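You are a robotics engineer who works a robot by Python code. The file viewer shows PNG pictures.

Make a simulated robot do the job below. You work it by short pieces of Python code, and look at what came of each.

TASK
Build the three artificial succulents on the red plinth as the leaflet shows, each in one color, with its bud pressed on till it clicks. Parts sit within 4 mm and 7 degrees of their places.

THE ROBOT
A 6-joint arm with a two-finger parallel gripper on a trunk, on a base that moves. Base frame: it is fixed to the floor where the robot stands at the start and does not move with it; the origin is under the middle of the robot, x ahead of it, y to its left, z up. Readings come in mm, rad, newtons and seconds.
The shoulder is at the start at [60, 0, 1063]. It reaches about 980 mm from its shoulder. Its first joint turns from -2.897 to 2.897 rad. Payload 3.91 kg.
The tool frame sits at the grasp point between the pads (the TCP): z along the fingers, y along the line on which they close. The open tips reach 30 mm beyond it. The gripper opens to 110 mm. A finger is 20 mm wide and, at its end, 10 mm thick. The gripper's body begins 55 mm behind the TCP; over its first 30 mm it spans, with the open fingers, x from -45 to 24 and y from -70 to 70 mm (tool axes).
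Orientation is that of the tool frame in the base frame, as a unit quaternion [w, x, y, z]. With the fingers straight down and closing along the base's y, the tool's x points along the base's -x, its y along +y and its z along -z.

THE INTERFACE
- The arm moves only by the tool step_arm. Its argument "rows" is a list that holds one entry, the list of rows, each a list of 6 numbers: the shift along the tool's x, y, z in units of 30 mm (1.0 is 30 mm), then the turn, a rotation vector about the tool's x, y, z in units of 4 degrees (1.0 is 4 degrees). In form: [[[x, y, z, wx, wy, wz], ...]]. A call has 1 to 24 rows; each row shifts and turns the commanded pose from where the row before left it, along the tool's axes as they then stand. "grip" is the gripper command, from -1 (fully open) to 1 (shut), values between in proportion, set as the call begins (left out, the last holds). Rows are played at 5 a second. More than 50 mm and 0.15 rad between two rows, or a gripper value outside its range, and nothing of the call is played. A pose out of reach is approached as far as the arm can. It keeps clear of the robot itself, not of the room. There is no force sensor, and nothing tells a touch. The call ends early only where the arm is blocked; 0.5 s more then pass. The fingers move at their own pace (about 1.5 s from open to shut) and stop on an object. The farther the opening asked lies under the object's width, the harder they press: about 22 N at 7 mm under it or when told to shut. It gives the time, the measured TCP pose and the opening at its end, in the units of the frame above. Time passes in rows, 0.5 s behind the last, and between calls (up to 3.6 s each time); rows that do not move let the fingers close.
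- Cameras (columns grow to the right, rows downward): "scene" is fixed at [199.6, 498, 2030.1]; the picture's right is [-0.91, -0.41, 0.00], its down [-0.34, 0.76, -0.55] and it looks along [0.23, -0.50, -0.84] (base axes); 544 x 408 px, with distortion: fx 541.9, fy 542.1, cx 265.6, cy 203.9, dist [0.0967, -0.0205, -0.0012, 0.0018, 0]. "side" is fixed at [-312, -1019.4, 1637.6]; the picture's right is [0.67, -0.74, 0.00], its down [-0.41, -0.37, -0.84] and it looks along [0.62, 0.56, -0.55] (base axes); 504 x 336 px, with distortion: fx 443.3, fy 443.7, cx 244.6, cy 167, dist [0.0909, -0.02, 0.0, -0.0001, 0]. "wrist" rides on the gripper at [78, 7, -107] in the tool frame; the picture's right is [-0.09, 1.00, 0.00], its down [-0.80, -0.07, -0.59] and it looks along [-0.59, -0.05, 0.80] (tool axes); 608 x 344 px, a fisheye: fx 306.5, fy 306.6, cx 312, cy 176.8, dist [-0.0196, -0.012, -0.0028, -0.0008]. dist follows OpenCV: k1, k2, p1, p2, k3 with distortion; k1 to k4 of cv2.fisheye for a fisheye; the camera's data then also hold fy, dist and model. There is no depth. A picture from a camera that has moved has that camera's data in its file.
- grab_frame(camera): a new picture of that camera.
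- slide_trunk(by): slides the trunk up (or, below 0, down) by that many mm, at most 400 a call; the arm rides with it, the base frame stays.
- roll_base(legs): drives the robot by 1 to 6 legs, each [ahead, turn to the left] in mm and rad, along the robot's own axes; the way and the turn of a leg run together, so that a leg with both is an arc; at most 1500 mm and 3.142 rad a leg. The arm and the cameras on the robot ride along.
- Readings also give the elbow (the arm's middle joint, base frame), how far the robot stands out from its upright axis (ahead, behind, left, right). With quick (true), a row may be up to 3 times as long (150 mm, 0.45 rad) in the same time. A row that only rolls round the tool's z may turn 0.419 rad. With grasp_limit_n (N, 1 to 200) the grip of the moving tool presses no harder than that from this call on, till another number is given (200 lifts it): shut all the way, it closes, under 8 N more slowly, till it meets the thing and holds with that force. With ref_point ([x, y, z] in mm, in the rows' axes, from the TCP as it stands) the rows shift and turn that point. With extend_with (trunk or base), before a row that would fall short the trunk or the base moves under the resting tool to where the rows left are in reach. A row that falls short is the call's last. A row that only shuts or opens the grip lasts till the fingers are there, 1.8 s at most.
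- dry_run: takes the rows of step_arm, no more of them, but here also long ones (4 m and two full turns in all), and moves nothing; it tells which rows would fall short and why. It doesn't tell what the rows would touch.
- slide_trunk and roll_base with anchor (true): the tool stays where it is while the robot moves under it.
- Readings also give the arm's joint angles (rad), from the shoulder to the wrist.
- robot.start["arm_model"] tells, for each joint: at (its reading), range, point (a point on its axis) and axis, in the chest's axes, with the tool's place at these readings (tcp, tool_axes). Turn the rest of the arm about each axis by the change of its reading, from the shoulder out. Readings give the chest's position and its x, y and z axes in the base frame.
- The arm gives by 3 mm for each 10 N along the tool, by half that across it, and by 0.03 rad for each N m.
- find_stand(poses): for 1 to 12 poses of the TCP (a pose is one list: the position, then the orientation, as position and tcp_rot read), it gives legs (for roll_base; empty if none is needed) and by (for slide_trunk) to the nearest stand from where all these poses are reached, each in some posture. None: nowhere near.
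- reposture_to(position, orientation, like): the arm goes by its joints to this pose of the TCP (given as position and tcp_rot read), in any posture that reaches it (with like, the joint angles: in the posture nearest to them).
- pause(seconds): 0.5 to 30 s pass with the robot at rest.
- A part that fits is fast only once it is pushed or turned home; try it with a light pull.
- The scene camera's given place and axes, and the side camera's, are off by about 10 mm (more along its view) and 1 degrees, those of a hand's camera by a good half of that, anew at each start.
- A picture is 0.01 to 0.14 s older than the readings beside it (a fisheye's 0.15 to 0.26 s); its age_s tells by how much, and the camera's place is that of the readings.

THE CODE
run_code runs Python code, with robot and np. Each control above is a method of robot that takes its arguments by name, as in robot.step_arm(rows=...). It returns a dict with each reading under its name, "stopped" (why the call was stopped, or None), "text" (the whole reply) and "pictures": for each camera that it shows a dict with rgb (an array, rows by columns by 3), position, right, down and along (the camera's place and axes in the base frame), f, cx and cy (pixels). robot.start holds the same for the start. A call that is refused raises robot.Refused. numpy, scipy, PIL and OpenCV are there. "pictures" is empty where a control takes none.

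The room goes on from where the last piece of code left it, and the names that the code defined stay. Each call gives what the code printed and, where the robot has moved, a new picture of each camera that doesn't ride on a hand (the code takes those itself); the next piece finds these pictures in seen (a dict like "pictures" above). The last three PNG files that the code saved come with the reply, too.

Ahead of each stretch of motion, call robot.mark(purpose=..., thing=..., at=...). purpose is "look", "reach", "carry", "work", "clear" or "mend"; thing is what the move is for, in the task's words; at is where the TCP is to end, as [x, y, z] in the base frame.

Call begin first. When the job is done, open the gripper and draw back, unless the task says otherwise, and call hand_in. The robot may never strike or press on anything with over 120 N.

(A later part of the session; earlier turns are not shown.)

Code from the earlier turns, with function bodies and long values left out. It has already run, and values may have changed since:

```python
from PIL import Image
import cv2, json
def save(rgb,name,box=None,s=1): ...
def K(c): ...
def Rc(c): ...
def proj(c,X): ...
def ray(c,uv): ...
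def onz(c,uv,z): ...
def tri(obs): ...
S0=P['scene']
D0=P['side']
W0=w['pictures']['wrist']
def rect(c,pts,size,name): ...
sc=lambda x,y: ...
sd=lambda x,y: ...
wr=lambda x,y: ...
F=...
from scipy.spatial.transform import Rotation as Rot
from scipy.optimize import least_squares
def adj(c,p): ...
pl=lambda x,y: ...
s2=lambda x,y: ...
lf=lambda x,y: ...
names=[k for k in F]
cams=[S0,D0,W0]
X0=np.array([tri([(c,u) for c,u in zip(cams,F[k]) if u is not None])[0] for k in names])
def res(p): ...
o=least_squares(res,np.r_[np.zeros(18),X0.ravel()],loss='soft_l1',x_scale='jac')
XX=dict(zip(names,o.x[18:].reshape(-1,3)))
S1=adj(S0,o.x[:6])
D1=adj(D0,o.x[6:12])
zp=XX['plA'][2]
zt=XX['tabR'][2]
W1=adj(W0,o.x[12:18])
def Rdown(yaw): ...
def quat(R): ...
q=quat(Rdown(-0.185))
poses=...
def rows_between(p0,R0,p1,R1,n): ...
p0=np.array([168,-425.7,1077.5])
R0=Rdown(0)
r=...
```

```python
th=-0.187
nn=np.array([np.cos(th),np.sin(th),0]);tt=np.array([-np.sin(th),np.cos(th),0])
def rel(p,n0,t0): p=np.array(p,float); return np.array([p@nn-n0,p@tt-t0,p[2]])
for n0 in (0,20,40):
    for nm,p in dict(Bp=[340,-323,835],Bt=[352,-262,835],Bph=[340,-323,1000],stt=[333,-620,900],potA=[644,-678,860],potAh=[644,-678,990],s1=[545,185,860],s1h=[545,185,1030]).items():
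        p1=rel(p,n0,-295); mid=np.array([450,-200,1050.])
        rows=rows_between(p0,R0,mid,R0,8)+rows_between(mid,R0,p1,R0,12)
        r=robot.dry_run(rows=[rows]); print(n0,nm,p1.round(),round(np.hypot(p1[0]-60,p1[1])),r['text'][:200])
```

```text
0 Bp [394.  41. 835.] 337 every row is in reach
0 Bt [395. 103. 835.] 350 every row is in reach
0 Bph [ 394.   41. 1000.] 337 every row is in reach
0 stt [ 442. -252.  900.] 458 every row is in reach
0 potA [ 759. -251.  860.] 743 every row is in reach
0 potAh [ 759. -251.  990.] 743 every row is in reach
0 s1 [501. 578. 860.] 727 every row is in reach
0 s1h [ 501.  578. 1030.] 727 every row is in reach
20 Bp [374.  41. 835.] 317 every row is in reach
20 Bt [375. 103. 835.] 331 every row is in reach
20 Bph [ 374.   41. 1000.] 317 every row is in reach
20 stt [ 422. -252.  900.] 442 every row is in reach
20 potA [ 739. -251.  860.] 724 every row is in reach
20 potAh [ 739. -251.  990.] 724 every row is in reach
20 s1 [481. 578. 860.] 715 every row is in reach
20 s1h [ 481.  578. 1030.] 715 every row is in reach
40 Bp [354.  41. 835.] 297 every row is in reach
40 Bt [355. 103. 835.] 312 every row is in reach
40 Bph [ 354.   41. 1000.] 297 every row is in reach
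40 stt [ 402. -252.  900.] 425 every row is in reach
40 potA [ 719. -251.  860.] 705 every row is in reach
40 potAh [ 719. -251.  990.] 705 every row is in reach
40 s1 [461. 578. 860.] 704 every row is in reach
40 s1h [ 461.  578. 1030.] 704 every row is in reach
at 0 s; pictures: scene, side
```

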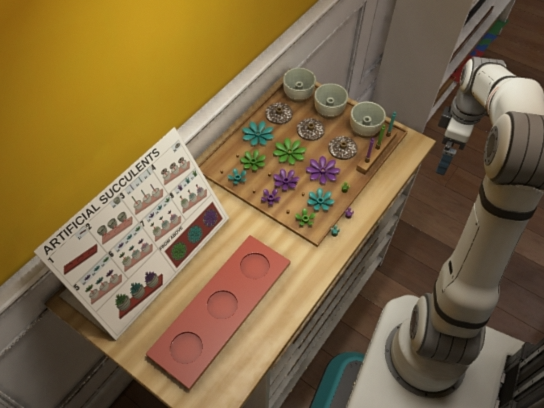

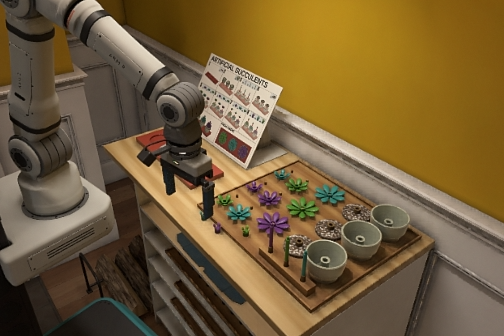

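```python
b=lambda x,y:(x/2.5-.5,y/2.5-.5)
print(onz(D1,[b(222,732),b(205,640),b(255,722),b(300,760),b(120,680),b(297,600),b(150,810),b(85,700),b(110,830),b(395,790)],0).round())
save(D0['rgb'],'a.png',(0,220,200,336),6); save(W0['rgb'],'b.png',(360,0,608,130),5)
```

```text
[[266. 484.   0.]
 [373. 723.   0.]
 [319. 459.   0.]
 [324. 321.   0.]
 [207. 747.   0.]
 [565. 685.   0.]
 [ 94. 424.   0.]
 [139. 748.  -0.]
 [ 31. 437.   0.]
 [397. 140.  -0.]]
at 0 s; pictures: a.png, b.png
```

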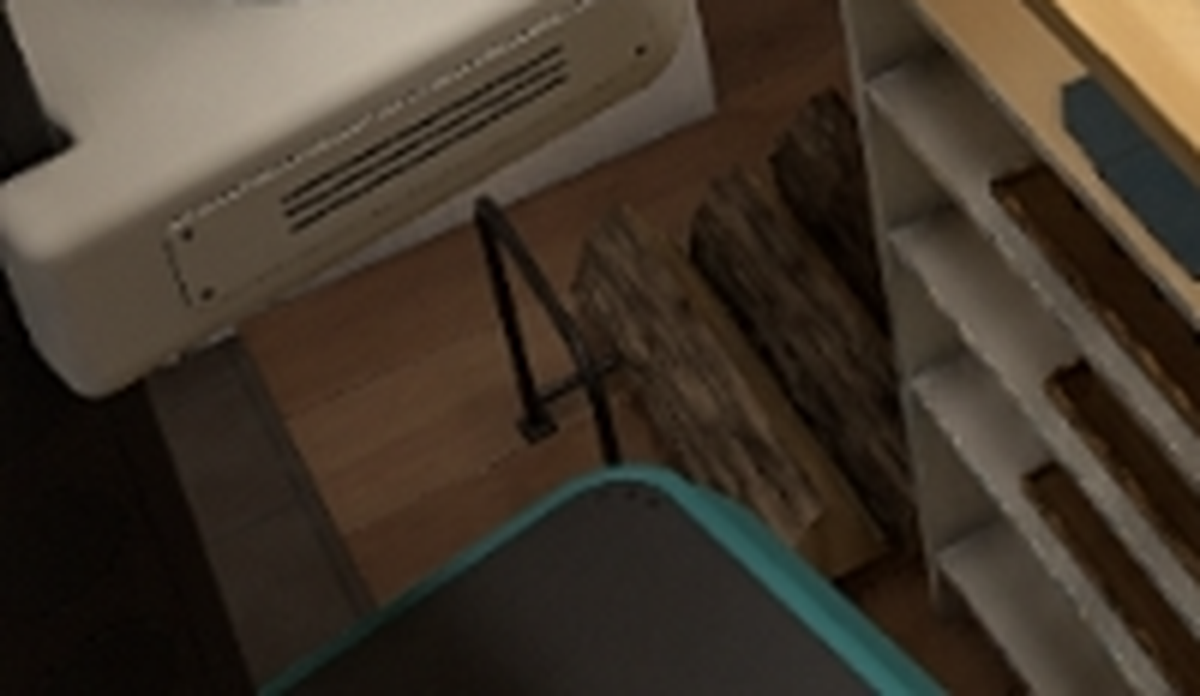

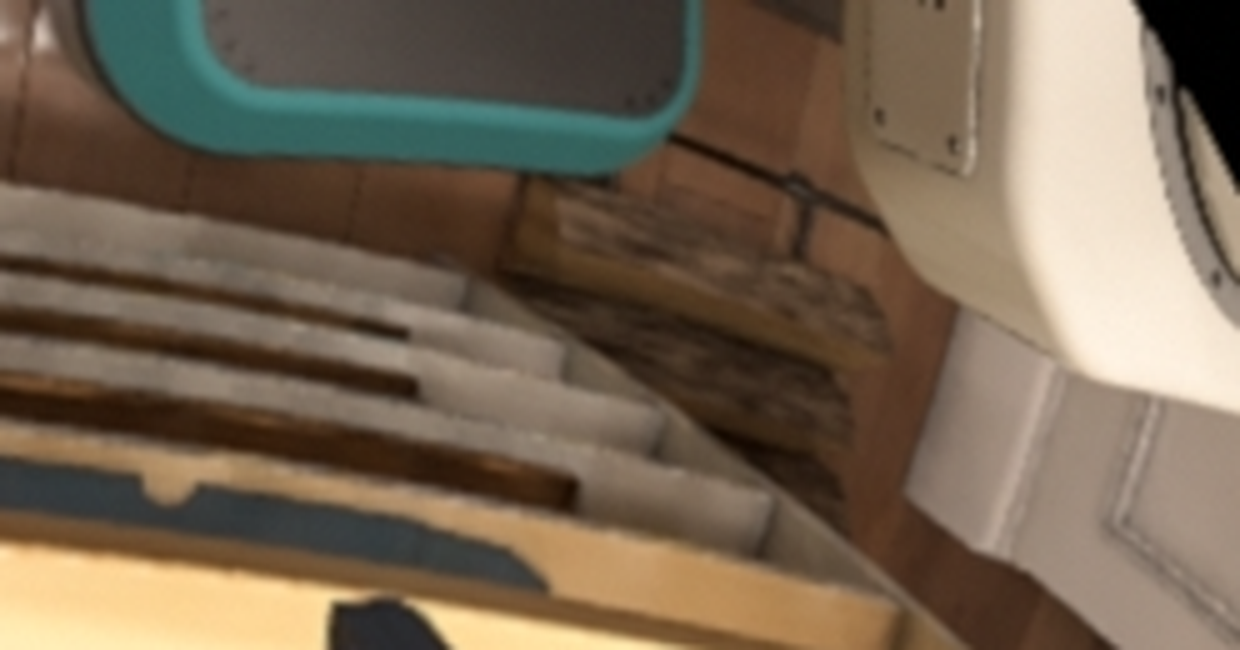

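```python
def sim(legs,x=0,y=0,h=0):
    for L,a in legs:
        c=L if abs(a)<1e-6 else L*np.sin(a/2)/(a/2)
        x+=c*np.cos(h+a/2);y+=c*np.sin(h+a/2);h+=a
    return x,y,h
legs=[[-130,0.5],[-60,1.0],[-172,0],[0,-1.687],[140,0]]
print(sim(legs))
x,y,h=sim(legs); tcp=np.array([x,y,0])+Rot.from_euler('z',h).apply([168,-425.7,1077.5])
robot.mark(purpose='reach',thing='pots on the tray',at=[float(v) for v in tcp.round()])
r=robot.roll_base(legs=legs); print(r['text'])
```

```text
(np.float64(-30.34231073280597), np.float64(-277.8360783733693), -0.18700000000000006)
time: 11.1
position: [59.4, -725.4, 1078.3]
tcp_rot: [-0.001, 0.089, 0.996, 0.001]
width: 109.7
joint angles: [1.321, 0.175, 0.0, 1.962, -0.002, 1.004, -1.316]
elbow: [32.4, -395.0, 1449.6]
trunk travel left (down, up): [-488.0, 122.0]
robot x, y, heading: [-32.9, -276.4, -0.171]
stands out: [260.0, 260.0, 263.0, 496.0]
chest position: [-32.7, -276.4, 1061.7]
chest axes: [[0.985, -0.1724, -0.0005], [0.1724, 0.985, 0.0], [0.0005, -0.0001, 1.0]]
at 11 s; pictures: scene, side
```

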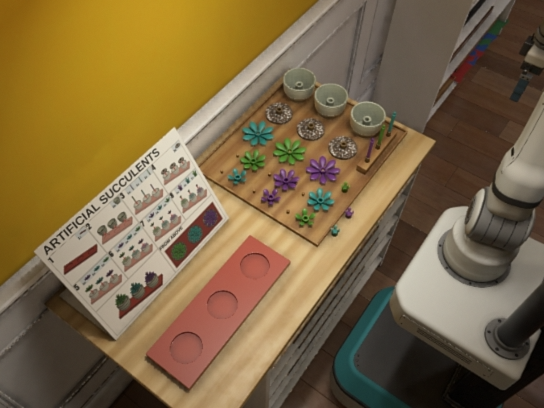

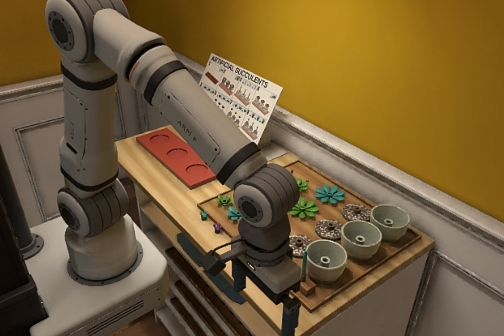

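```python
PICS=[]; LOG=[]
def Rq(q): return Rot.from_quat([q[1],q[2],q[3],q[0]]).as_matrix()
last=r
cmd_p=np.array(r['position'],float); cmd_R=Rq(r['tcp_rot'])
def snap(tag,show=2,name='w.png'):
    g=robot.grab_frame(camera='wrist'); c=dict(g['pictures']['wrist']); c['tag']=tag
    c['tcp']=np.array(last['position'],float); c['R']=Rq(last['tcp_rot']); c['width']=last['width']; c['cmd_p']=cmd_p.copy(); c['cmd_R']=cmd_R.copy(); c['q']=last['joint angles']
    PICS.append(c)
    if show: save(c['rgb'],name,None,show)
    return c
def path(p0,wps,blend=30):
    pts=[np.array(p0,float)]+[np.array(w,float) for w in wps]
    out=[pts[0]]
    for i in range(1,len(pts)-1):
        a,b,c=pts[i-1],pts[i],pts[i+1]
        la,lc=np.linalg.norm(a-b),np.linalg.norm(c-b)
        if la<1e-6 or lc<1e-6: continue
        bl=blend[i-1] if hasattr(blend,'__len__') else blend
        s=b+(a-b)/la*min(bl,la*(1 if i==1 else .5)); e=b+(c-b)/lc*min(bl,lc*(1 if i==len(pts)-2 else .5))
        for u in np.linspace(0,1,15): out.append((1-u)**2*s+2*u*(1-u)*b+u*u*e)
    out.append(pts[-1]); out=np.array(out)
    d=np.r_[0,np.cumsum(np.linalg.norm(np.diff(out,axis=0),axis=1))]
    return out,d
def plan(wps,R1=None,v=42,blend=30,acc=14,rot=(0,1),nmin=1):
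    if R1 is None: R1=cmd_R
    out,d=path(cmd_p,wps,blend); L=d[-1]
    rv=Rot.from_matrix(cmd_R.T@R1).as_rotvec()
    for n in range(nmin,200):
        i=np.arange(n)+.5; prof=np.minimum(v,np.minimum(acc*(i+.3),acc*(n-i+.3)))
        if prof.sum()<L: continue
        s=np.r_[0,np.cumsum(prof)]/prof.sum()
        u=np.clip((s-rot[0])/(rot[1]-rot[0]),0,1)
        if np.diff(u).max()*np.linalg.norm(rv)<0.14: break
    ps=np.array([np.interp(s*L,d,out[:,k]) for k in range(3)]).T
    Rs=[cmd_R@Rot.from_rotvec(rv*x).as_matrix() for x in u]
    rows=[[float(x) for x in np.r_[Rs[j].T@(ps[j+1]-ps[j])/30,np.degrees(Rot.from_matrix(Rs[j].T@Rs[j+1]).as_rotvec())/4]] for j in range(n)]
    return rows,ps[-1],Rs[-1]
def report(r):
    e=np.array(r['position'])-cmd_p; er=Rot.from_matrix(Rq(r['tcp_rot'])@cmd_R.T).as_rotvec()
    LOG.append((cmd_p.copy(),cmd_R.copy(),r))
    print(f"t={r['time']} pos={r['position']} err={e.round(1)} rerr={er.round(4)} w={r['width']} stop={r['stopped']} chestz={r['chest position'][2]}")
def go(wps,R1=None,grip=None,limit=None,hold=0,**kw):
    global cmd_p,cmd_R,last
    rows,p1,R1=plan(wps,R1,**kw); rows+= [[0.]*6]*hold
    assert len(rows)<=24,len(rows)
    a={}
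    if grip is not None: a['grip']=float(grip)
    if limit is not None: a['grasp_limit_n']=limit
    r=robot.step_arm(rows=[rows],**a); last=r; cmd_p,cmd_R=p1,R1; report(r)
    if r['stopped']: print(r['text']); raise RuntimeError('stopped')
    return r
def gw(w): return 1-2*w/110
def mark(purpose,thing,at): robot.mark(purpose=purpose,thing=thing,at=[float(round(v,1)) for v in at])
YAW=-0.187; RD=Rdown(YAW)
snap('after_base',2,'w0.png')
mark('reach','pot',[406,-631,868])
r=go([[380,-610,1050]],RD)
print(r['text'])
snap('over_tray',2.5,'w1.png')
```

```text
t=13.6 pos=[379.0, -609.6, 1050.3] err=[-1.   0.4  0.3] rerr=[-0.0002 -0.002   0.0008] w=109.7 stop=None chestz=1061.7
time: 13.6
position: [379.0, -609.6, 1050.3]
tcp_rot: [0.001, 0.093, 0.996, 0.0]
width: 109.7
joint angles: [0.565, 0.293, 0.0, 1.88, 0.0, 0.969, -0.552]
elbow: [137.7, -390.0, 1436.2]
joints allow a turn about the tool's z of: [3.491, -2.443]
trunk travel left (down, up): [-488.0, 122.0]
robot x, y, heading: [-33.0, -276.4, -0.172]
stands out: [522.0, 260.0, 263.0, 326.0]
chest position: [-33.1, -276.4, 1061.7]
chest axes: [[0.985, -0.1728, -0.0001], [0.1728, 0.985, 0.0], [0.0001, 0.0, 1.0]]
at 14 s; pictures: scene, side, w0.png, w1.png
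```

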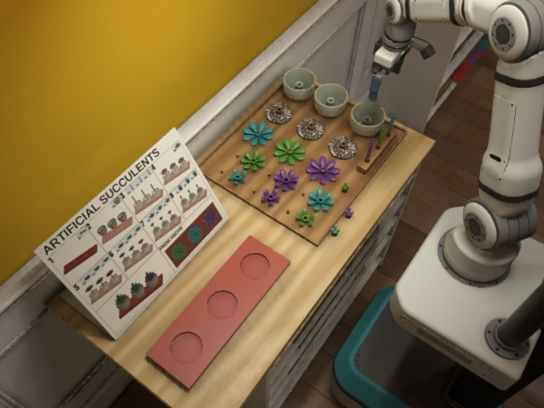

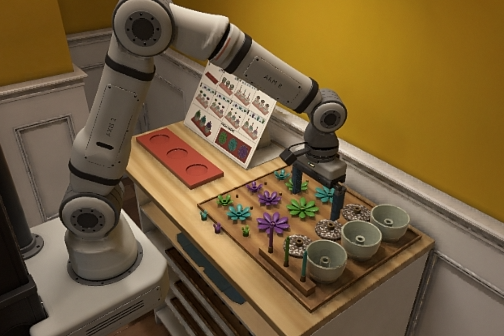

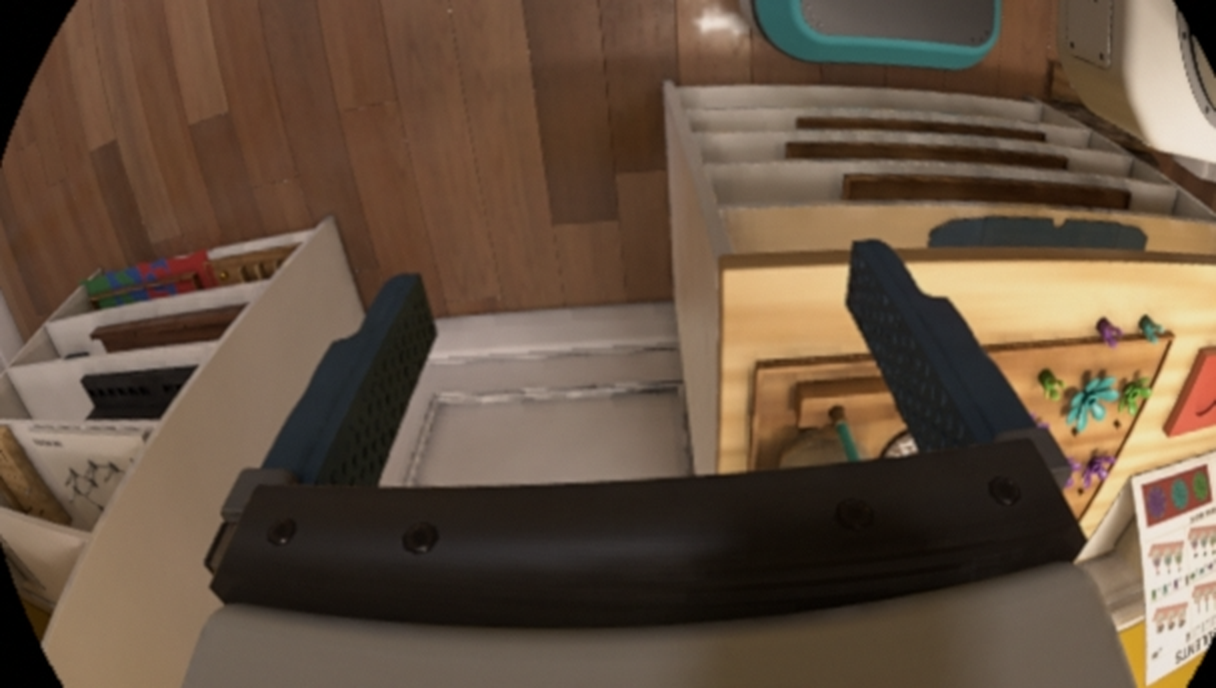

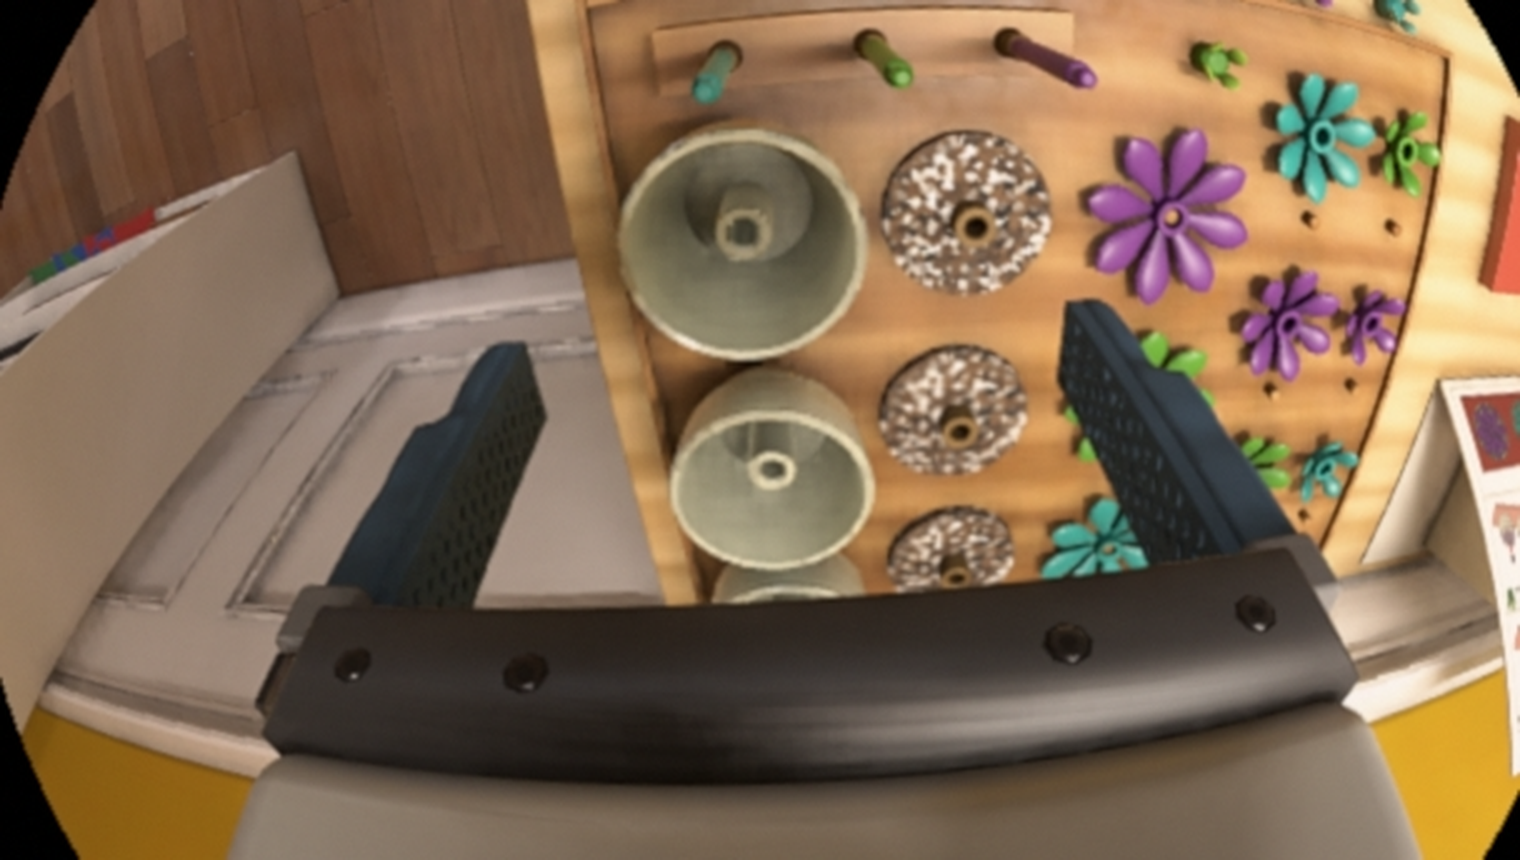

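```python
w25=lambda x,y:(x/2.5-.5,y/2.5-.5)
OBS=[] # (camera key, point name, uv, sigma)
for k,(a,b_,c) in F.items():
    if a is not None: OBS.append(('S',k,a,.5))
    if b_ is not None: OBS.append(('D',k,b_,.5))
    if c is not None: OBS.append(('W0',k,c,.8))
for k,u in dict(potC=(744,231),potB=(772,469),dC=(975,226),dB=(961,431),dA=(957,575),Lp=(1172,217),Lt=(1109,549),Mt=(1322,136),Mp=(1289,323),Sg=(1408,150),Sp=(1371,323),St=(1325,468),Bg=(1217,62),stt=(706,92),stg=(900,76),stp=(1083,76),p5=(1311,220),p6=(1393,227),p3=(1272,391),p4=(1352,385),p2=(1304,515),tray1=(1449,55)).items(): OBS.append((1,k,w25(*u),.6))
for k,u in dict(tabR=(720,257),tray2=(756,361),tray1=(1172,336),Bp=(1107,332),Bg=(1049,383),Mt=(1093,403),Sg=(1134,396),sbt=(837,412)).items(): OBS.append((0,k,wr(*u),.8))
def adjc(c,p): # correction in the camera's own frame
    c2=dict(c); R=Rc(c); c2['position']=np.array(c['position'])+R.T@p[:3]
    c2['right'],c2['down'],c2['along']=Rot.from_rotvec(p[3:6]).as_matrix()@R; return c2
# nominal mount
for c in PICS:
    print(c['R'].T@(c['position']-c['tcp']), (Rc(c)@c['R']).round(4).tolist())
print(Rdown(0).T@(W0['position']-np.array([168.0,-425.7,1077.5])),(Rc(W0)@Rq([-0.001,0,1,0])).round(4).tolist())
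save(PICS[1]['rgb'],'a.png',(170,100,260,200),10);save(PICS[1]['rgb'],'b.png',(400,90,490,190),10)
save(seen['side']['rgb'],'c.png',(270,130,370,240),10)
S_1=seen['scene'];D_1=seen['side']
```

```text
[  77.95998956    7.52507883 -105.01758527] [[-0.0872, 0.9962, 0.0026], [-0.8, -0.0684, -0.5961], [-0.5936, -0.054, 0.8029]]
[  78.52588656    7.47137806 -107.95514647] [[-0.0888, 0.996, -0.0], [-0.8027, -0.0716, -0.5921], [-0.5898, -0.0526, 0.8058]]
[  78.2    6.8 -107.7] [[-0.0874, 0.9962, -0.001], [-0.7997, -0.0708, -0.5962], [-0.594, -0.0513, 0.8028]]
at 14 s; pictures: a.png, b.png, c.png
```

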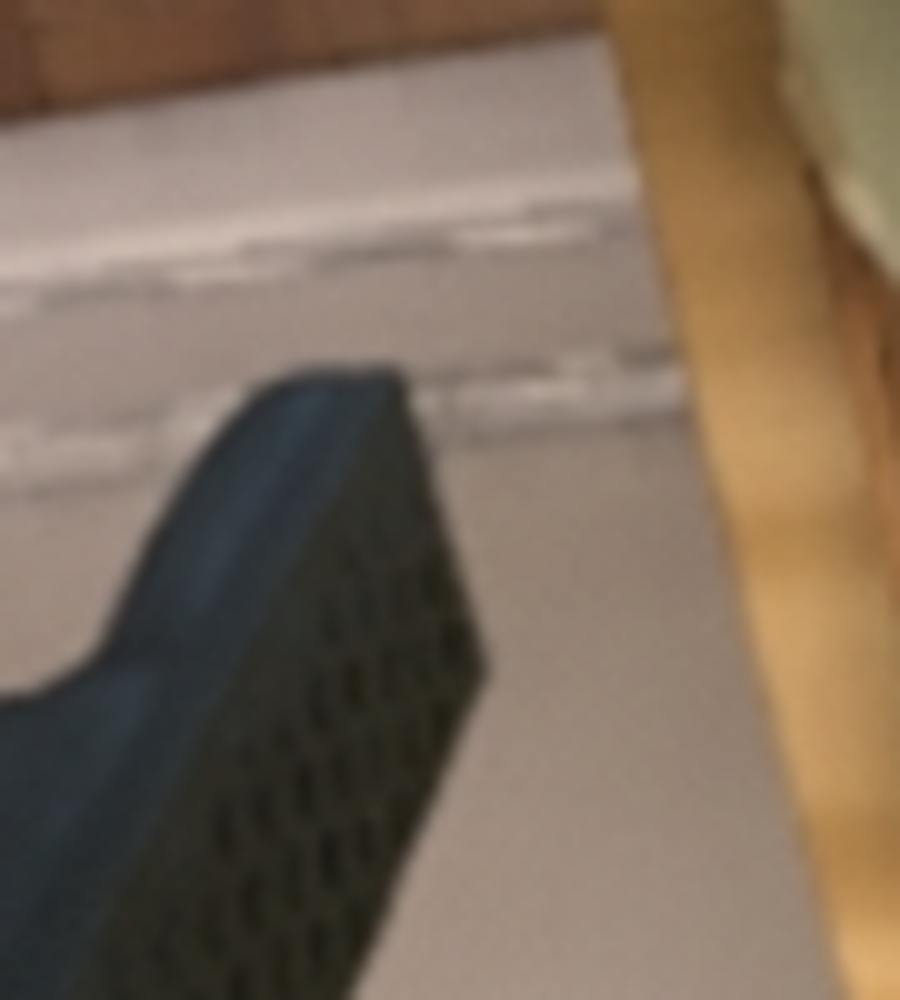

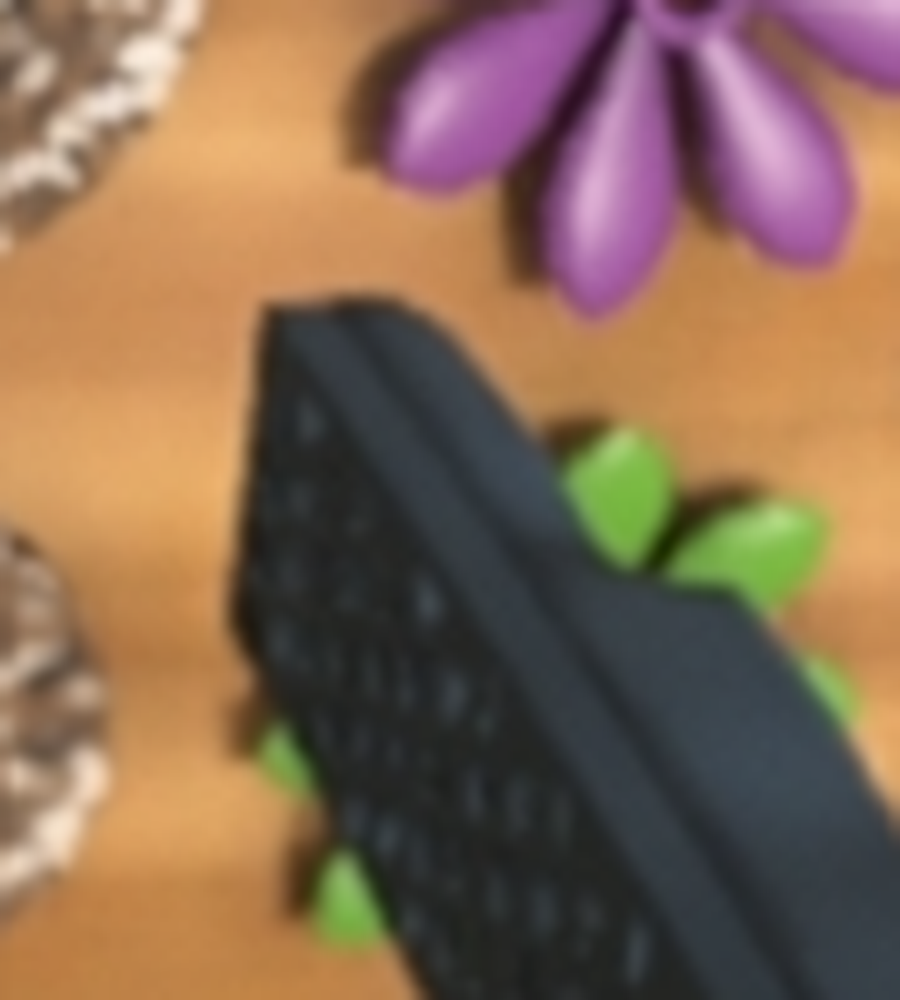

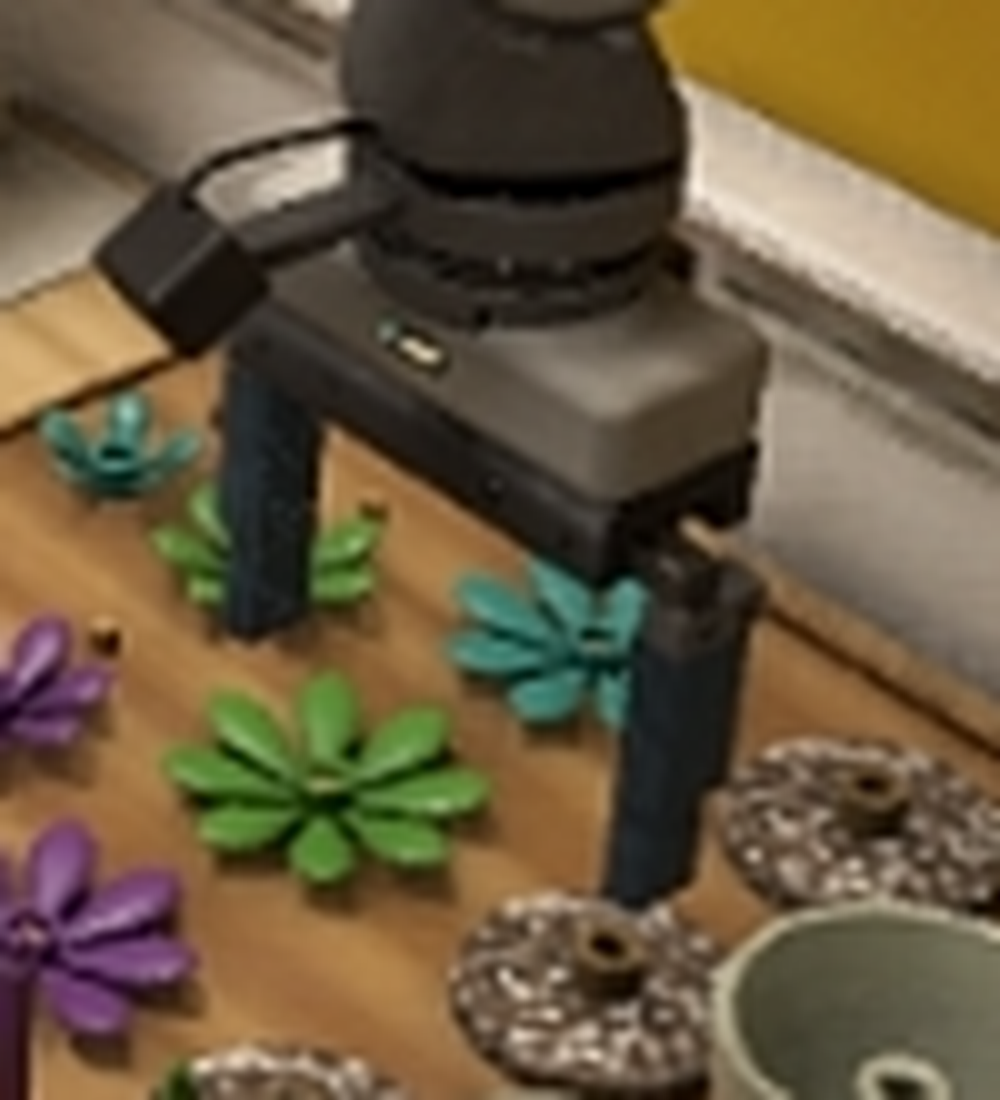

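```python
W0['tcp']=np.array([168.0,-425.7,1077.5]);W0['R']=Rq([-0.001,0,1,0])
M0p=np.array([78.2,7.2,-107.]);_m=np.array([[-0.0878,0.9961,0.0005],[-0.8008,-0.0703,-0.5948],[-0.5925,-0.0526,0.8038]]);u_,s_,vt_=np.linalg.svd(_m);M0R=u_@vt_
def wcam(tcp,R,m,d=None):
    c={k:W0[k] for k in('f','fy','cx','cy','dist','model')}
    if d is not None: tcp=tcp+d[:3]; R=Rot.from_rotvec(d[3:]).as_matrix()@R
    c['position']=tcp+R@(M0p+m[:3]); c['right'],c['down'],c['along']=M0R@Rot.from_rotvec(m[3:6]).as_matrix().T@R.T
    return c
FING=[((10,-54.85,30),(170+40.3-.5,100+36.8-.5)),((-10,-54.85,30),(170+49.0-.5,100+67.2-.5)),((10,54.85,30),(400+26.3-.5,90+30.2-.5)),((-10,54.85,30),(400+22.7-.5,90+61.8-.5))]
print(proj(wcam(np.zeros(3),np.eye(3),np.zeros(6)),[f[0] for f in FING]),[f[1] for f in FING])
GROUPS=[['p1','p2','p3','p4','p5','p6'],['potA','potB','potC'],['dA','dB','dC'],['plA','plB','plC'],['lfTL','lfTR'],['Mg','Mp','Mt'],['St','Sp','Sg'],['Lt','Lg','Lp'],['stt','stg','stp']]
def BA(usef=True,verbose=True,sp=.3,sr=.001):
    global XX,MNT,S1,D1,DP
    keys=sorted({o[0] for o in OBS if o[0] not in('S','D')},key=str); names=sorted({o[1] for o in OBS})
    pic=lambda k: W0 if k=='W0' else PICS[k]
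    by={k:[o for o in OBS if o[0]==k] for k in keys+['S','D']}
    idx={k:np.array([names.index(o[1]) for o in v]) for k,v in by.items()}
    uv={k:np.array([o[2] for o in v]) for k,v in by.items()}; sg={k:np.array([o[3] for o in v])[:,None] for k,v in by.items()}
    nk=len(keys)
    def cams_(p):
        cs={'S':adj(S0,p[:6]),'D':adj(D0,p[6:12])}
        for i,k in enumerate(keys): cs[k]=wcam(pic(k)['tcp'],pic(k)['R'],p[12:18],p[18+6*i:24+6*i])
        return cs
    def res(p):
        cs=cams_(p);X=p[18+6*nk:].reshape(-1,3);r=[]
        for k in by: r.append(((proj(cs[k],X[idx[k]])-uv[k])/sg[k]).ravel())
        r+=[p[0:3]/8,p[3:6]/.015,p[6:9]/8,p[9:12]/.015,p[12:15]/4,p[15:18]/.008]
        for i,k in enumerate(keys):
            f=4 if k=='W0' else 1
            r+=[p[18+6*i:21+6*i]/sp/f,p[21+6*i:24+6*i]/sr/f]
        ix=lambda n:X[names.index(n)]
        for g in GROUPS:
            z=np.array([ix(n)[2] for n in g]); r.append((z-z.mean())/0.4)
        if usef: r.append(((proj(wcam(np.zeros(3),np.eye(3),p[12:18]),[f[0] for f in FING])-np.array([f[1] for f in FING]))/.5).ravel())
        return np.concatenate(r)
    c0=cams_(np.zeros(18+6*nk))
    X0=[XX[n] if n in XX else tri([(c0[o[0]],o[2]) for o in OBS if o[1]==n])[0] for n in names]
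    o=least_squares(res,np.r_[np.zeros(18+6*nk),np.ravel(X0)],loss='soft_l1',x_scale='jac')
    cov=np.linalg.inv(o.jac.T@o.jac); sdv=np.sqrt(np.diag(cov))
    XX.update(dict(zip(names,o.x[18+6*nk:].reshape(-1,3)))); MNT=o.x[12:18].copy(); cs=cams_(o.x); S1,D1=cs['S'],cs['D']
    DP={k:o.x[18+6*i:24+6*i] for i,k in enumerate(keys)}
    print('rms',np.sqrt(np.mean(o.fun**2)).round(2),'mount',MNT.round(4),'+-',sdv[12:18].round(4))
    if verbose:
        for k in keys: print(k,DP[k].round(4))
        for i,n in enumerate(names): print(n,XX[n].round(1),sdv[18+6*nk+3*i:21+6*nk+3*i].round(1),end=' | ' if i%3<2 else '\n')
        print()
        for ob in OBS:
            e=proj(cs[ob[0]],XX[ob[1]])[0]-ob[2]
            if np.abs(e).max()>1.5: print('outlier',ob[0],ob[1],e.round(1))
        print('fing',(proj(wcam(np.zeros(3),np.eye(3),MNT),[f[0] for f in FING])-np.array([f[1] for f in FING])).round(1).tolist())
BA(False,False);BA()
```

```text
[[206.39396407 134.13780838]
 [215.66224546 165.19791733]
 [416.68402539 117.65645215]
 [413.53117976 150.68675562]] [(209.8, 136.3), (218.5, 166.7), (425.8, 119.7), (422.2, 151.3)]
rms 0.65 mount [-0.1254 -0.0138  0.8199  0.0037 -0.001   0.001 ] +- [3.3838e+00 3.4203e+00 3.6539e+00 3.9000e-03 3.6000e-03 2.9000e-03]
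rms 0.68 mount [-9.8140e-01 -2.7869e+00  4.4268e+00  3.9000e-03 -1.5000e-03  1.6000e-03] +- [0.5984 0.6217 0.5159 0.0036 0.0036 0.0026]
0 [ 0.0077  0.0344  0.0354  0.     -0.0001  0.0007]
1 [-0.009  -0.0241 -0.0907 -0.0003  0.0003 -0.0005]
W0 [ 3.8100e-02 -6.4200e-02  1.1972e+00  6.1000e-03 -5.2000e-03 -1.1000e-03]
Bg [ 383.7 -400.4  815.2] [1.3 1.3 2.2] | Bp [ 344.2 -328.5  809.3] [1.6 1.6 2.5] | Lg [ 575.4 -453.8  813.5] [2.  1.8 2.4]
Lp [ 462.7 -432.8  813.5] [1.4 1.3 2.4] | Lt [ 689.9 -475.1  813.6] [2.3 1.6 2.4] | Mg [ 655.5 -375.9  815.7] [2.2 2.  2.3]
Mp [ 541.2 -353.8  815.7] [1.7 1.6 2.3] | Mt [ 428.6 -332.7  815.6] [1.4 1.5 2.3] | Sg [ 441.9 -260.3  815.3] [1.6 1.8 2.3]
Sp [ 554.8 -281.8  815.2] [1.8 1.9 2.4] | St [ 668.  -303.5  815.3] [2.1 2.  2.4] | dA [ 669.2 -580.6  824. ] [2.2 1.5 2.3]
dB [ 557.4 -563.8  823.9] [1.7 1.2 2.3] | dC [ 443.1 -538.9  823.9] [1.2 1.  2.3] | lfBR [ 631.5 -177.7  802.3] [2.4 2.3 3. ]
lfTL [ 854.   206.1 1062.1] [3.7 3.7 2.9] | lfTR [ 776.3 -206.5 1062. ] [2.7 2.5 2.8] | p1 [ 707.6 -377.9  806.3] [2.3 2.1 2.4]
p2 [ 721.1 -305.6  806.4] [2.3 2.  2.4] | p3 [ 594.7 -356.1  806.4] [1.9 1.7 2.4] | p4 [ 607.6 -283.6  806.3] [1.9 1.9 2.4]
p5 [ 481.4 -334.8  806.3] [1.5 1.6 2.3] | p6 [ 494.8 -263.   806.4] [1.6 1.8 2.3] | plA [ 551.7 -148.1  814.1] [2.2 2.3 2.9]
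plB [ 426.3 -124.4  814.2] [2.2 2.5 3. ] | plC [496.5 258.1 814.1] [2.9 3.4 3. ] | potA [ 650.  -683.7  846.9] [2.3 1.8 2.3]
potB [ 537.2 -663.1  846.9] [1.7 1.2 2.3] | potC [ 410.9 -638.6  846.9] [1.1 1.1 2.3] | sbg [ 348.5 -568.3  825.1] [1.4 1.3 2.5]
sbp [ 359.5 -508.2  825.2] [1.4 1.3 2.5] | sbt [ 337.  -627.3  825.2] [1.6 1.3 2.5] | stg [ 348.8 -567.   916.1] [0.8 0.7 1.9]
stp [ 359.6 -508.5  916.2] [0.9 0.8 1.9] | stt [ 338.3 -625.6  916.2] [0.8 0.7 1.9] | tabR [ 206.6 -697.3  786.8] [1.6 1.5 3.1]
tray1 [ 384.2 -202.   802.5] [1.8 2.2 2.7] | tray2 [ 292.1 -684.6  801.2] [1.6 1.3 2.9] | 
outlier 0 tabR [-0.1  5.1]
outlier 0 tray2 [0.3 2. ]
fing [[-0.2, -0.9], [0.6, 0.6], [-0.0, -0.6], [-0.2, 1.5]]
at 14 s; pictures: none, as the robot has not moved
```

```python
r=go([[411,-638.6,975],[411,-638.6,925]],RD,grip=gw(46),v=30)
c=snap('potC_hover',2.5)
cm=wcam(c['tcp'],c['R'],MNT)
for k in('potC','dC','potB','stt','stg','stp','Lp'): print(k,(proj(cm,XX[k])[0]+.5)*2.5)
```

```text
t=15.5 pos=[411.2, -636.8, 924.3] err=[ 0.2  1.8 -0.7] rerr=[ 0.002  -0.0002  0.0008] w=46.2 stop=None chestz=1061.7
potC [786.44511886 265.42529991]
dC [1129.04402763  260.98437816]
potB [815.48806021 606.58666685]
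stt [736.55862635 -13.14207158]
stg [1142.17986292  -14.86584991]
stp [1408.14737866   43.03465173]
Lp [1360.74367069  254.13007095]
at 16 s; pictures: scene, side, w.png
```

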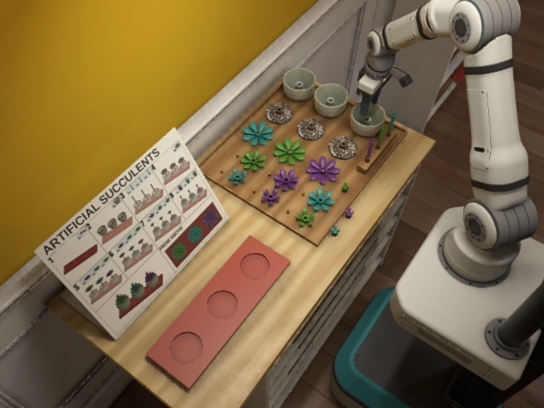

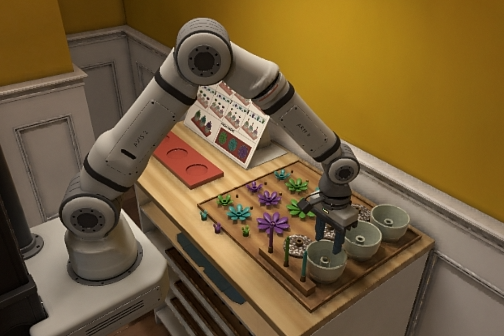

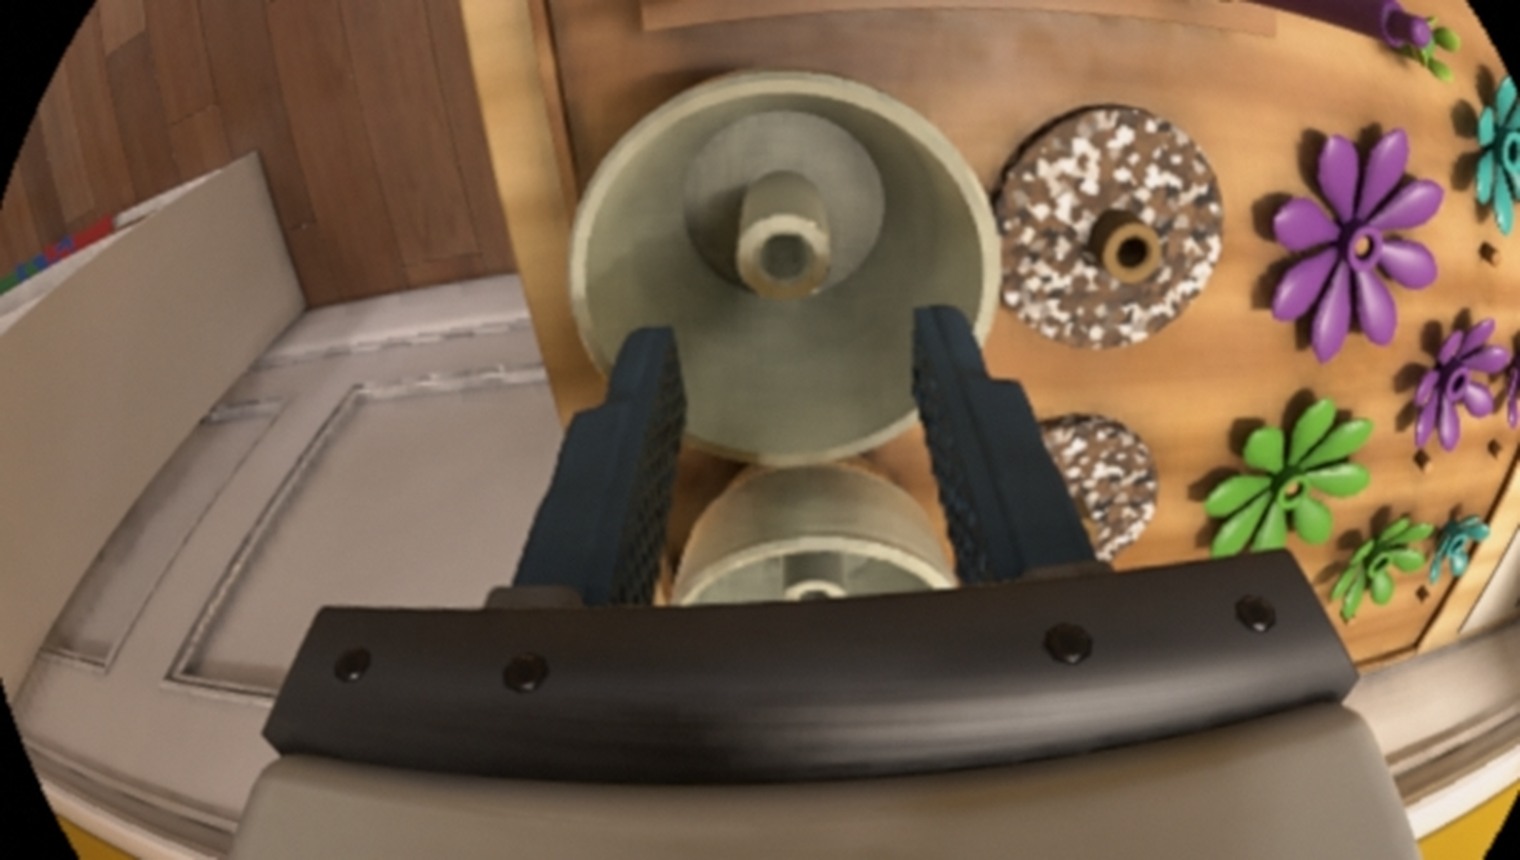

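```python
for k,u in dict(potC=(784,256),dC=(1132,252),Lp=(1365,246),Lg=(1295,489),Mp=(1456,383),Mg=(1381,566),St=(1458,547),p5=(1492,255),p3=(1426,463),p4=(1498,450),p1=(1425,595),stp=(1418,34)).items(): OBS.append((2,k,w25(*u),.6))
OBS[:]=[o for o in OBS if not(o[0]==0 and o[1] in('tabR',)) and not (o[1]=='tabR')]
BA(sp=.6,sr=.0015)
from scipy.ndimage import map_coordinates,gaussian_filter
def cam(i):
    c=PICS[i]; k=wcam(c['tcp'],c['R'],MNT,DP.get(i%len(PICS))); k['rgb']=c['rgb']; return k
def circ(ctr,rad,n=72,a0=0,a1=2*np.pi,R=None):
    a=np.linspace(a0,a1,n,endpoint=False); v=np.c_[np.cos(a),np.sin(a),0*a]*rad
    if R is not None: v=v@R.T
    return np.array(ctr,float)+v
def overlay(c,curves,name,box=None,s=4):
    if box is None: box=(0,0,c['rgb'].shape[1],c['rgb'].shape[0])
    box=tuple(int(v) for v in box)
    im=np.array(Image.fromarray(c['rgb'].astype(np.uint8)).crop(box).resize((int((box[2]-box[0])*s),int((box[3]-box[1])*s)),Image.BICUBIC))
    cols=[(255,0,0),(0,0,255),(255,255,0),(0,255,255),(255,0,255),(255,255,255)]
    for j,X in enumerate(curves):
        for u in (proj(c,X)+.5-np.array(box[:2]))*s: cv2.circle(im,(int(round(u[0])),int(round(u[1]))),1,cols[j%6],-1)
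    if name: Image.fromarray(im).save(name)
    return im
x,y,z=XX['potC']
overlay(cam(2),[circ([x,y,z],11),circ([x,y,z],5.5,30),circ([x,y,z+19],50),circ([x,y,z-40],29)],'a.png',(215,15,415,200),5)
overlay(cam(1),[circ([x,y,z],11),circ([x,y,z],5.5,30),circ([x,y,z+19],50),circ([x,y,z-40],29)],'b.png',(235,35,365,155),7)
```

```text
rms 2.13 mount [-1.2642e+00 -3.1617e+00  4.2148e+00  1.9000e-03  8.0000e-04  7.0000e-04] +- [0.559  0.5856 0.4986 0.0034 0.0032 0.003 ]
0 [-0.0157  0.1887  0.1634  0.0004 -0.0002  0.0011]
1 [-1.0166e+00  1.1470e-01  1.3800e-02 -1.0000e-04  1.3000e-03  0.0000e+00]
2 [ 9.631e-01 -1.963e-01 -2.840e-01 -6.000e-04 -4.000e-04 -1.000e-03]
W0 [-0.233  -1.1601  3.2832  0.0052 -0.0036  0.    ]
Bg [ 381.2 -400.9  818. ] [1.7 1.4 2. ] | Bp [ 341.6 -329.4  812.2] [1.9 1.7 2.3] | Lg [ 571.6 -453.4  816. ] [2.2 1.4 1.9]
Lp [ 459.3 -433.   816.1] [1.7 1.3 1.9] | Lt [ 685.1 -474.7  816.1] [2.6 1.6 1.9] | Mg [ 651.  -375.7  817.8] [2.5 1.8 1.9]
Mp [ 537.5 -354.8  817.7] [2.1 1.7 1.9] | Mt [ 426.  -333.3  817.8] [1.8 1.6 1.9] | Sg [ 438.8 -261.4  818. ] [2.  1.8 2. ]
Sp [ 551.1 -282.7  817.8] [2.2 2.  2. ] | St [ 663.6 -304.   818. ] [2.6 2.  2. ] | dA [ 664.7 -579.6  826.3] [2.6 1.4 1.9]
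dB [ 553.8 -563.1  826.3] [2.1 1.2 1.9] | dC [ 440.1 -538.7  826.3] [1.6 0.9 1.9] | lfBR [ 626.9 -178.7  804.9] [2.8 2.5 2.8]
lfTL [ 848.   203.7 1062.6] [4.2 3.9 2.7] | lfTR [ 772.  -206.6 1062.5] [3.1 2.7 2.7] | p1 [ 692.6 -360.4  809.1] [2.9 3.5 2. ]
p2 [ 716.  -306.1  809. ] [2.8 2.1 2. ] | p3 [ 590.9 -356.3  809.1] [2.3 1.7 2. ] | p4 [ 603.5 -284.4  809. ] [2.3 2.  2. ]
p5 [ 478.1 -335.5  809. ] [1.9 1.6 1.9] | p6 [ 491.4 -264.   809.1] [2.1 1.9 2. ] | plA [ 547.6 -149.4  816.8] [2.6 2.5 2.7]
plB [ 423.1 -126.1  816.9] [2.5 2.6 2.7] | plC [492.3 254.5 816.8] [3.4 3.8 2.7] | potA [ 645.9 -682.   849.4] [2.7 1.7 2. ]
potB [ 533.7 -661.7  849.4] [2.1 1.1 2. ] | potC [ 408.1 -638.1  849.4] [1.5 0.8 2. ] | sbg [ 346.2 -568.1  828.2] [1.7 1.2 2.2]
sbp [ 357.1 -508.3  828.2] [1.7 1.3 2.2] | sbt [ 334.6 -626.9  828.1] [1.8 1.2 2.2] | stg [ 346.9 -566.9  918.9] [1.3 0.7 1.4]
stp [ 358.  -508.6  919.1] [1.3 1.  1.3] | stt [ 336.6 -625.   919. ] [1.2 0.7 1.4] | tray1 [ 381.4 -203.3  805.4] [2.2 2.3 2.5]
tray2 [ 290.2 -683.9  804.6] [1.9 1.2 2.8] | 
outlier D stp [ 0.4 -1.8]
outlier S p1 [0.3 5.2]
outlier D p1 [-6.3 -0.8]
outlier 0 tray2 [0.3 2.7]
outlier 2 p1 [-20.2   0.5]
fing [[-0.2, -0.9], [0.6, 0.6], [-0.0, -0.6], [-0.2, 1.5]]
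at 16 s; pictures: a.png, b.png
```

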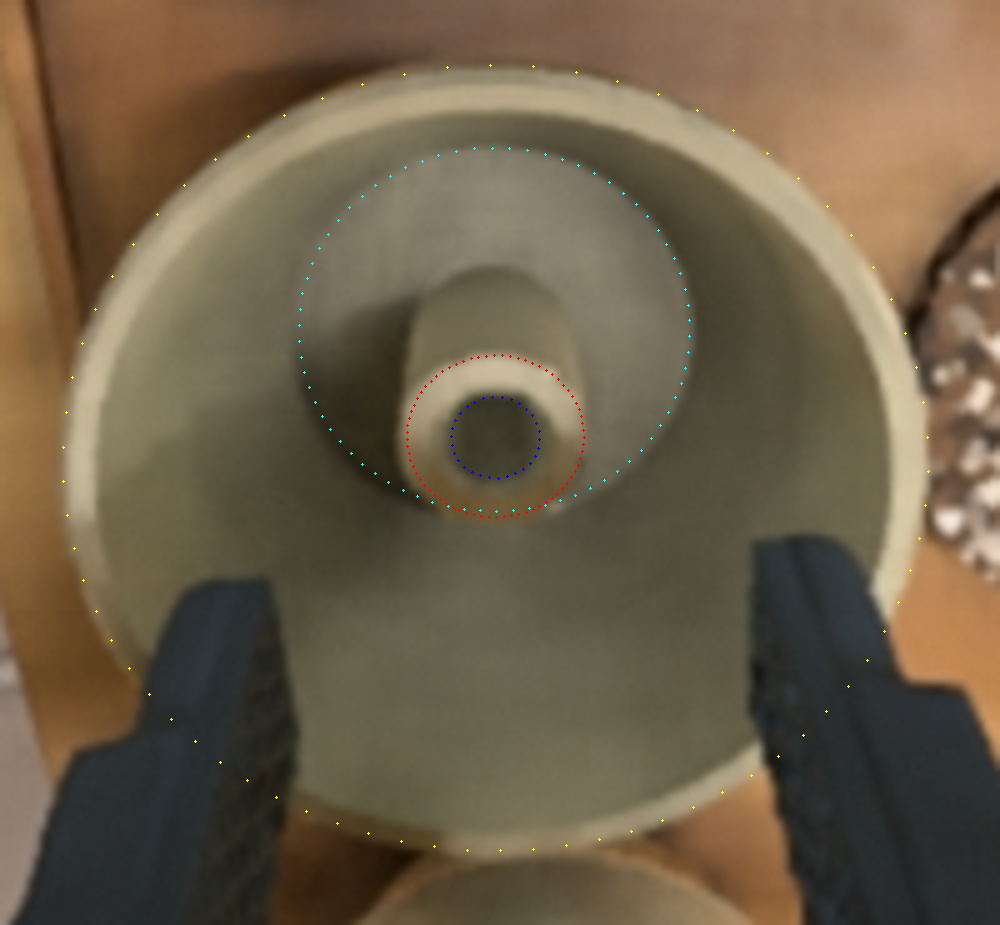

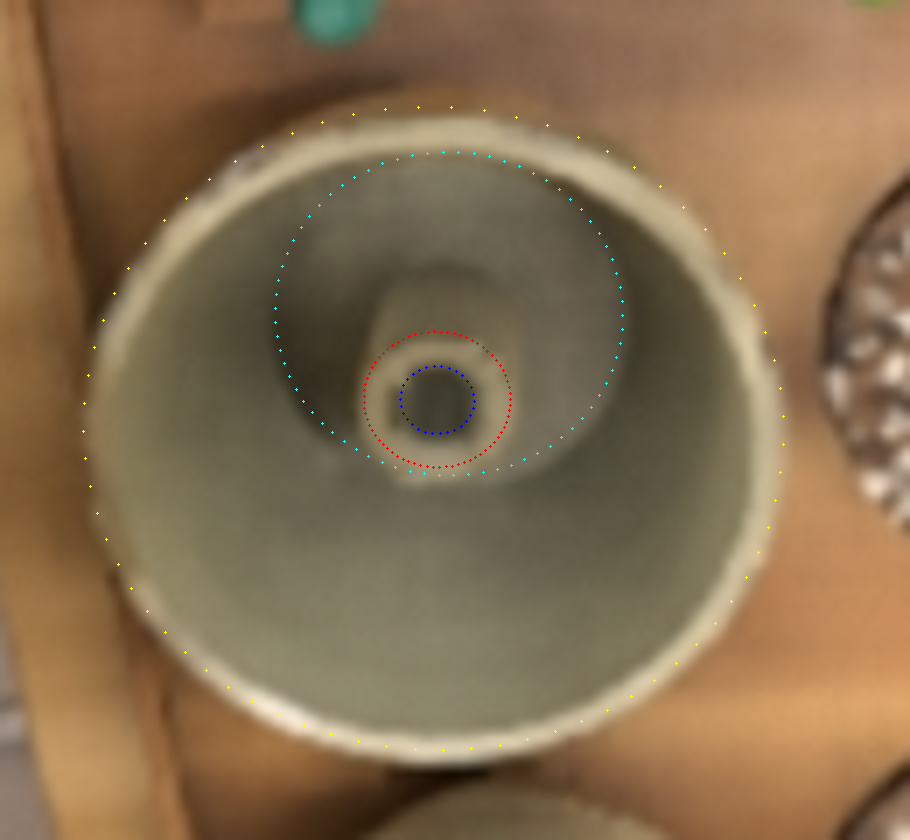

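```python
OBS[:]=[(o[0],'p2',o[2],o[3]) if (o[0]==2 and o[1]=='p1') else o for o in OBS]
BA(verbose=False,sp=.6,sr=.0015); print(XX['potC'],DP)
def grip(w=None,limit=None):
    global last
    a={} if limit is None else {'grasp_limit_n':limit}
    r=robot.step_arm(rows=[[[0.]*6]],grip=1.0 if w is None else float(gw(w)),**a); last=r; report(r); return r
x,y,z=XX['potC']
mark('reach','pot',[x,y,862])
go([[x,y,895],[x,y,862]],RD,grip=gw(36),v=20)
c=snap('potC_pre',2,'w0.png')
print(wcam(c['tcp'],c['R'],MNT)['position'])
overlay(cam(-1),[circ([x,y,z],11.5),circ([x,y,z],5.5,30),circ([x,y,z+19],50),circ([x,y,z-40],29)],'a.png',(165,15,465,260),4)
```

```text
rms 0.61 mount [-1.2739e+00 -3.1572e+00  4.2139e+00  1.9000e-03  9.0000e-04  8.0000e-04] +- [0.5542 0.5806 0.4973 0.0034 0.0032 0.003 ]
[ 408.14055954 -638.10949159  849.35708923] {0: array([-1.18243665e-02,  1.94515862e-01,  1.65489861e-01,  4.43828538e-04,
       -1.64074963e-04,  1.05031098e-03]), 1: array([-1.04414585e+00,  9.44998964e-02,  2.00637438e-02, -1.52521322e-04,
        1.22483813e-03, -1.05741945e-04]), 2: array([ 9.77924459e-01, -1.80358712e-01, -3.00532764e-01, -5.34110117e-04,
       -4.02208162e-04, -8.07510531e-04]), 'W0': array([-1.92924224e-01, -1.15669918e+00,  3.25894195e+00,  5.32974034e-03,
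       -3.69237965e-03, -1.66547710e-04])}
t=17.0 pos=[406.6, -638.2, 860.9] err=[-1.5 -0.1 -1.1] rerr=[ 0.002  -0.0002  0.0008] w=36.1 stop=None chestz=1061.7
[ 331.73298246 -620.19018838  963.70821865]
at 17 s; pictures: scene, side, w0.png, a.png
```

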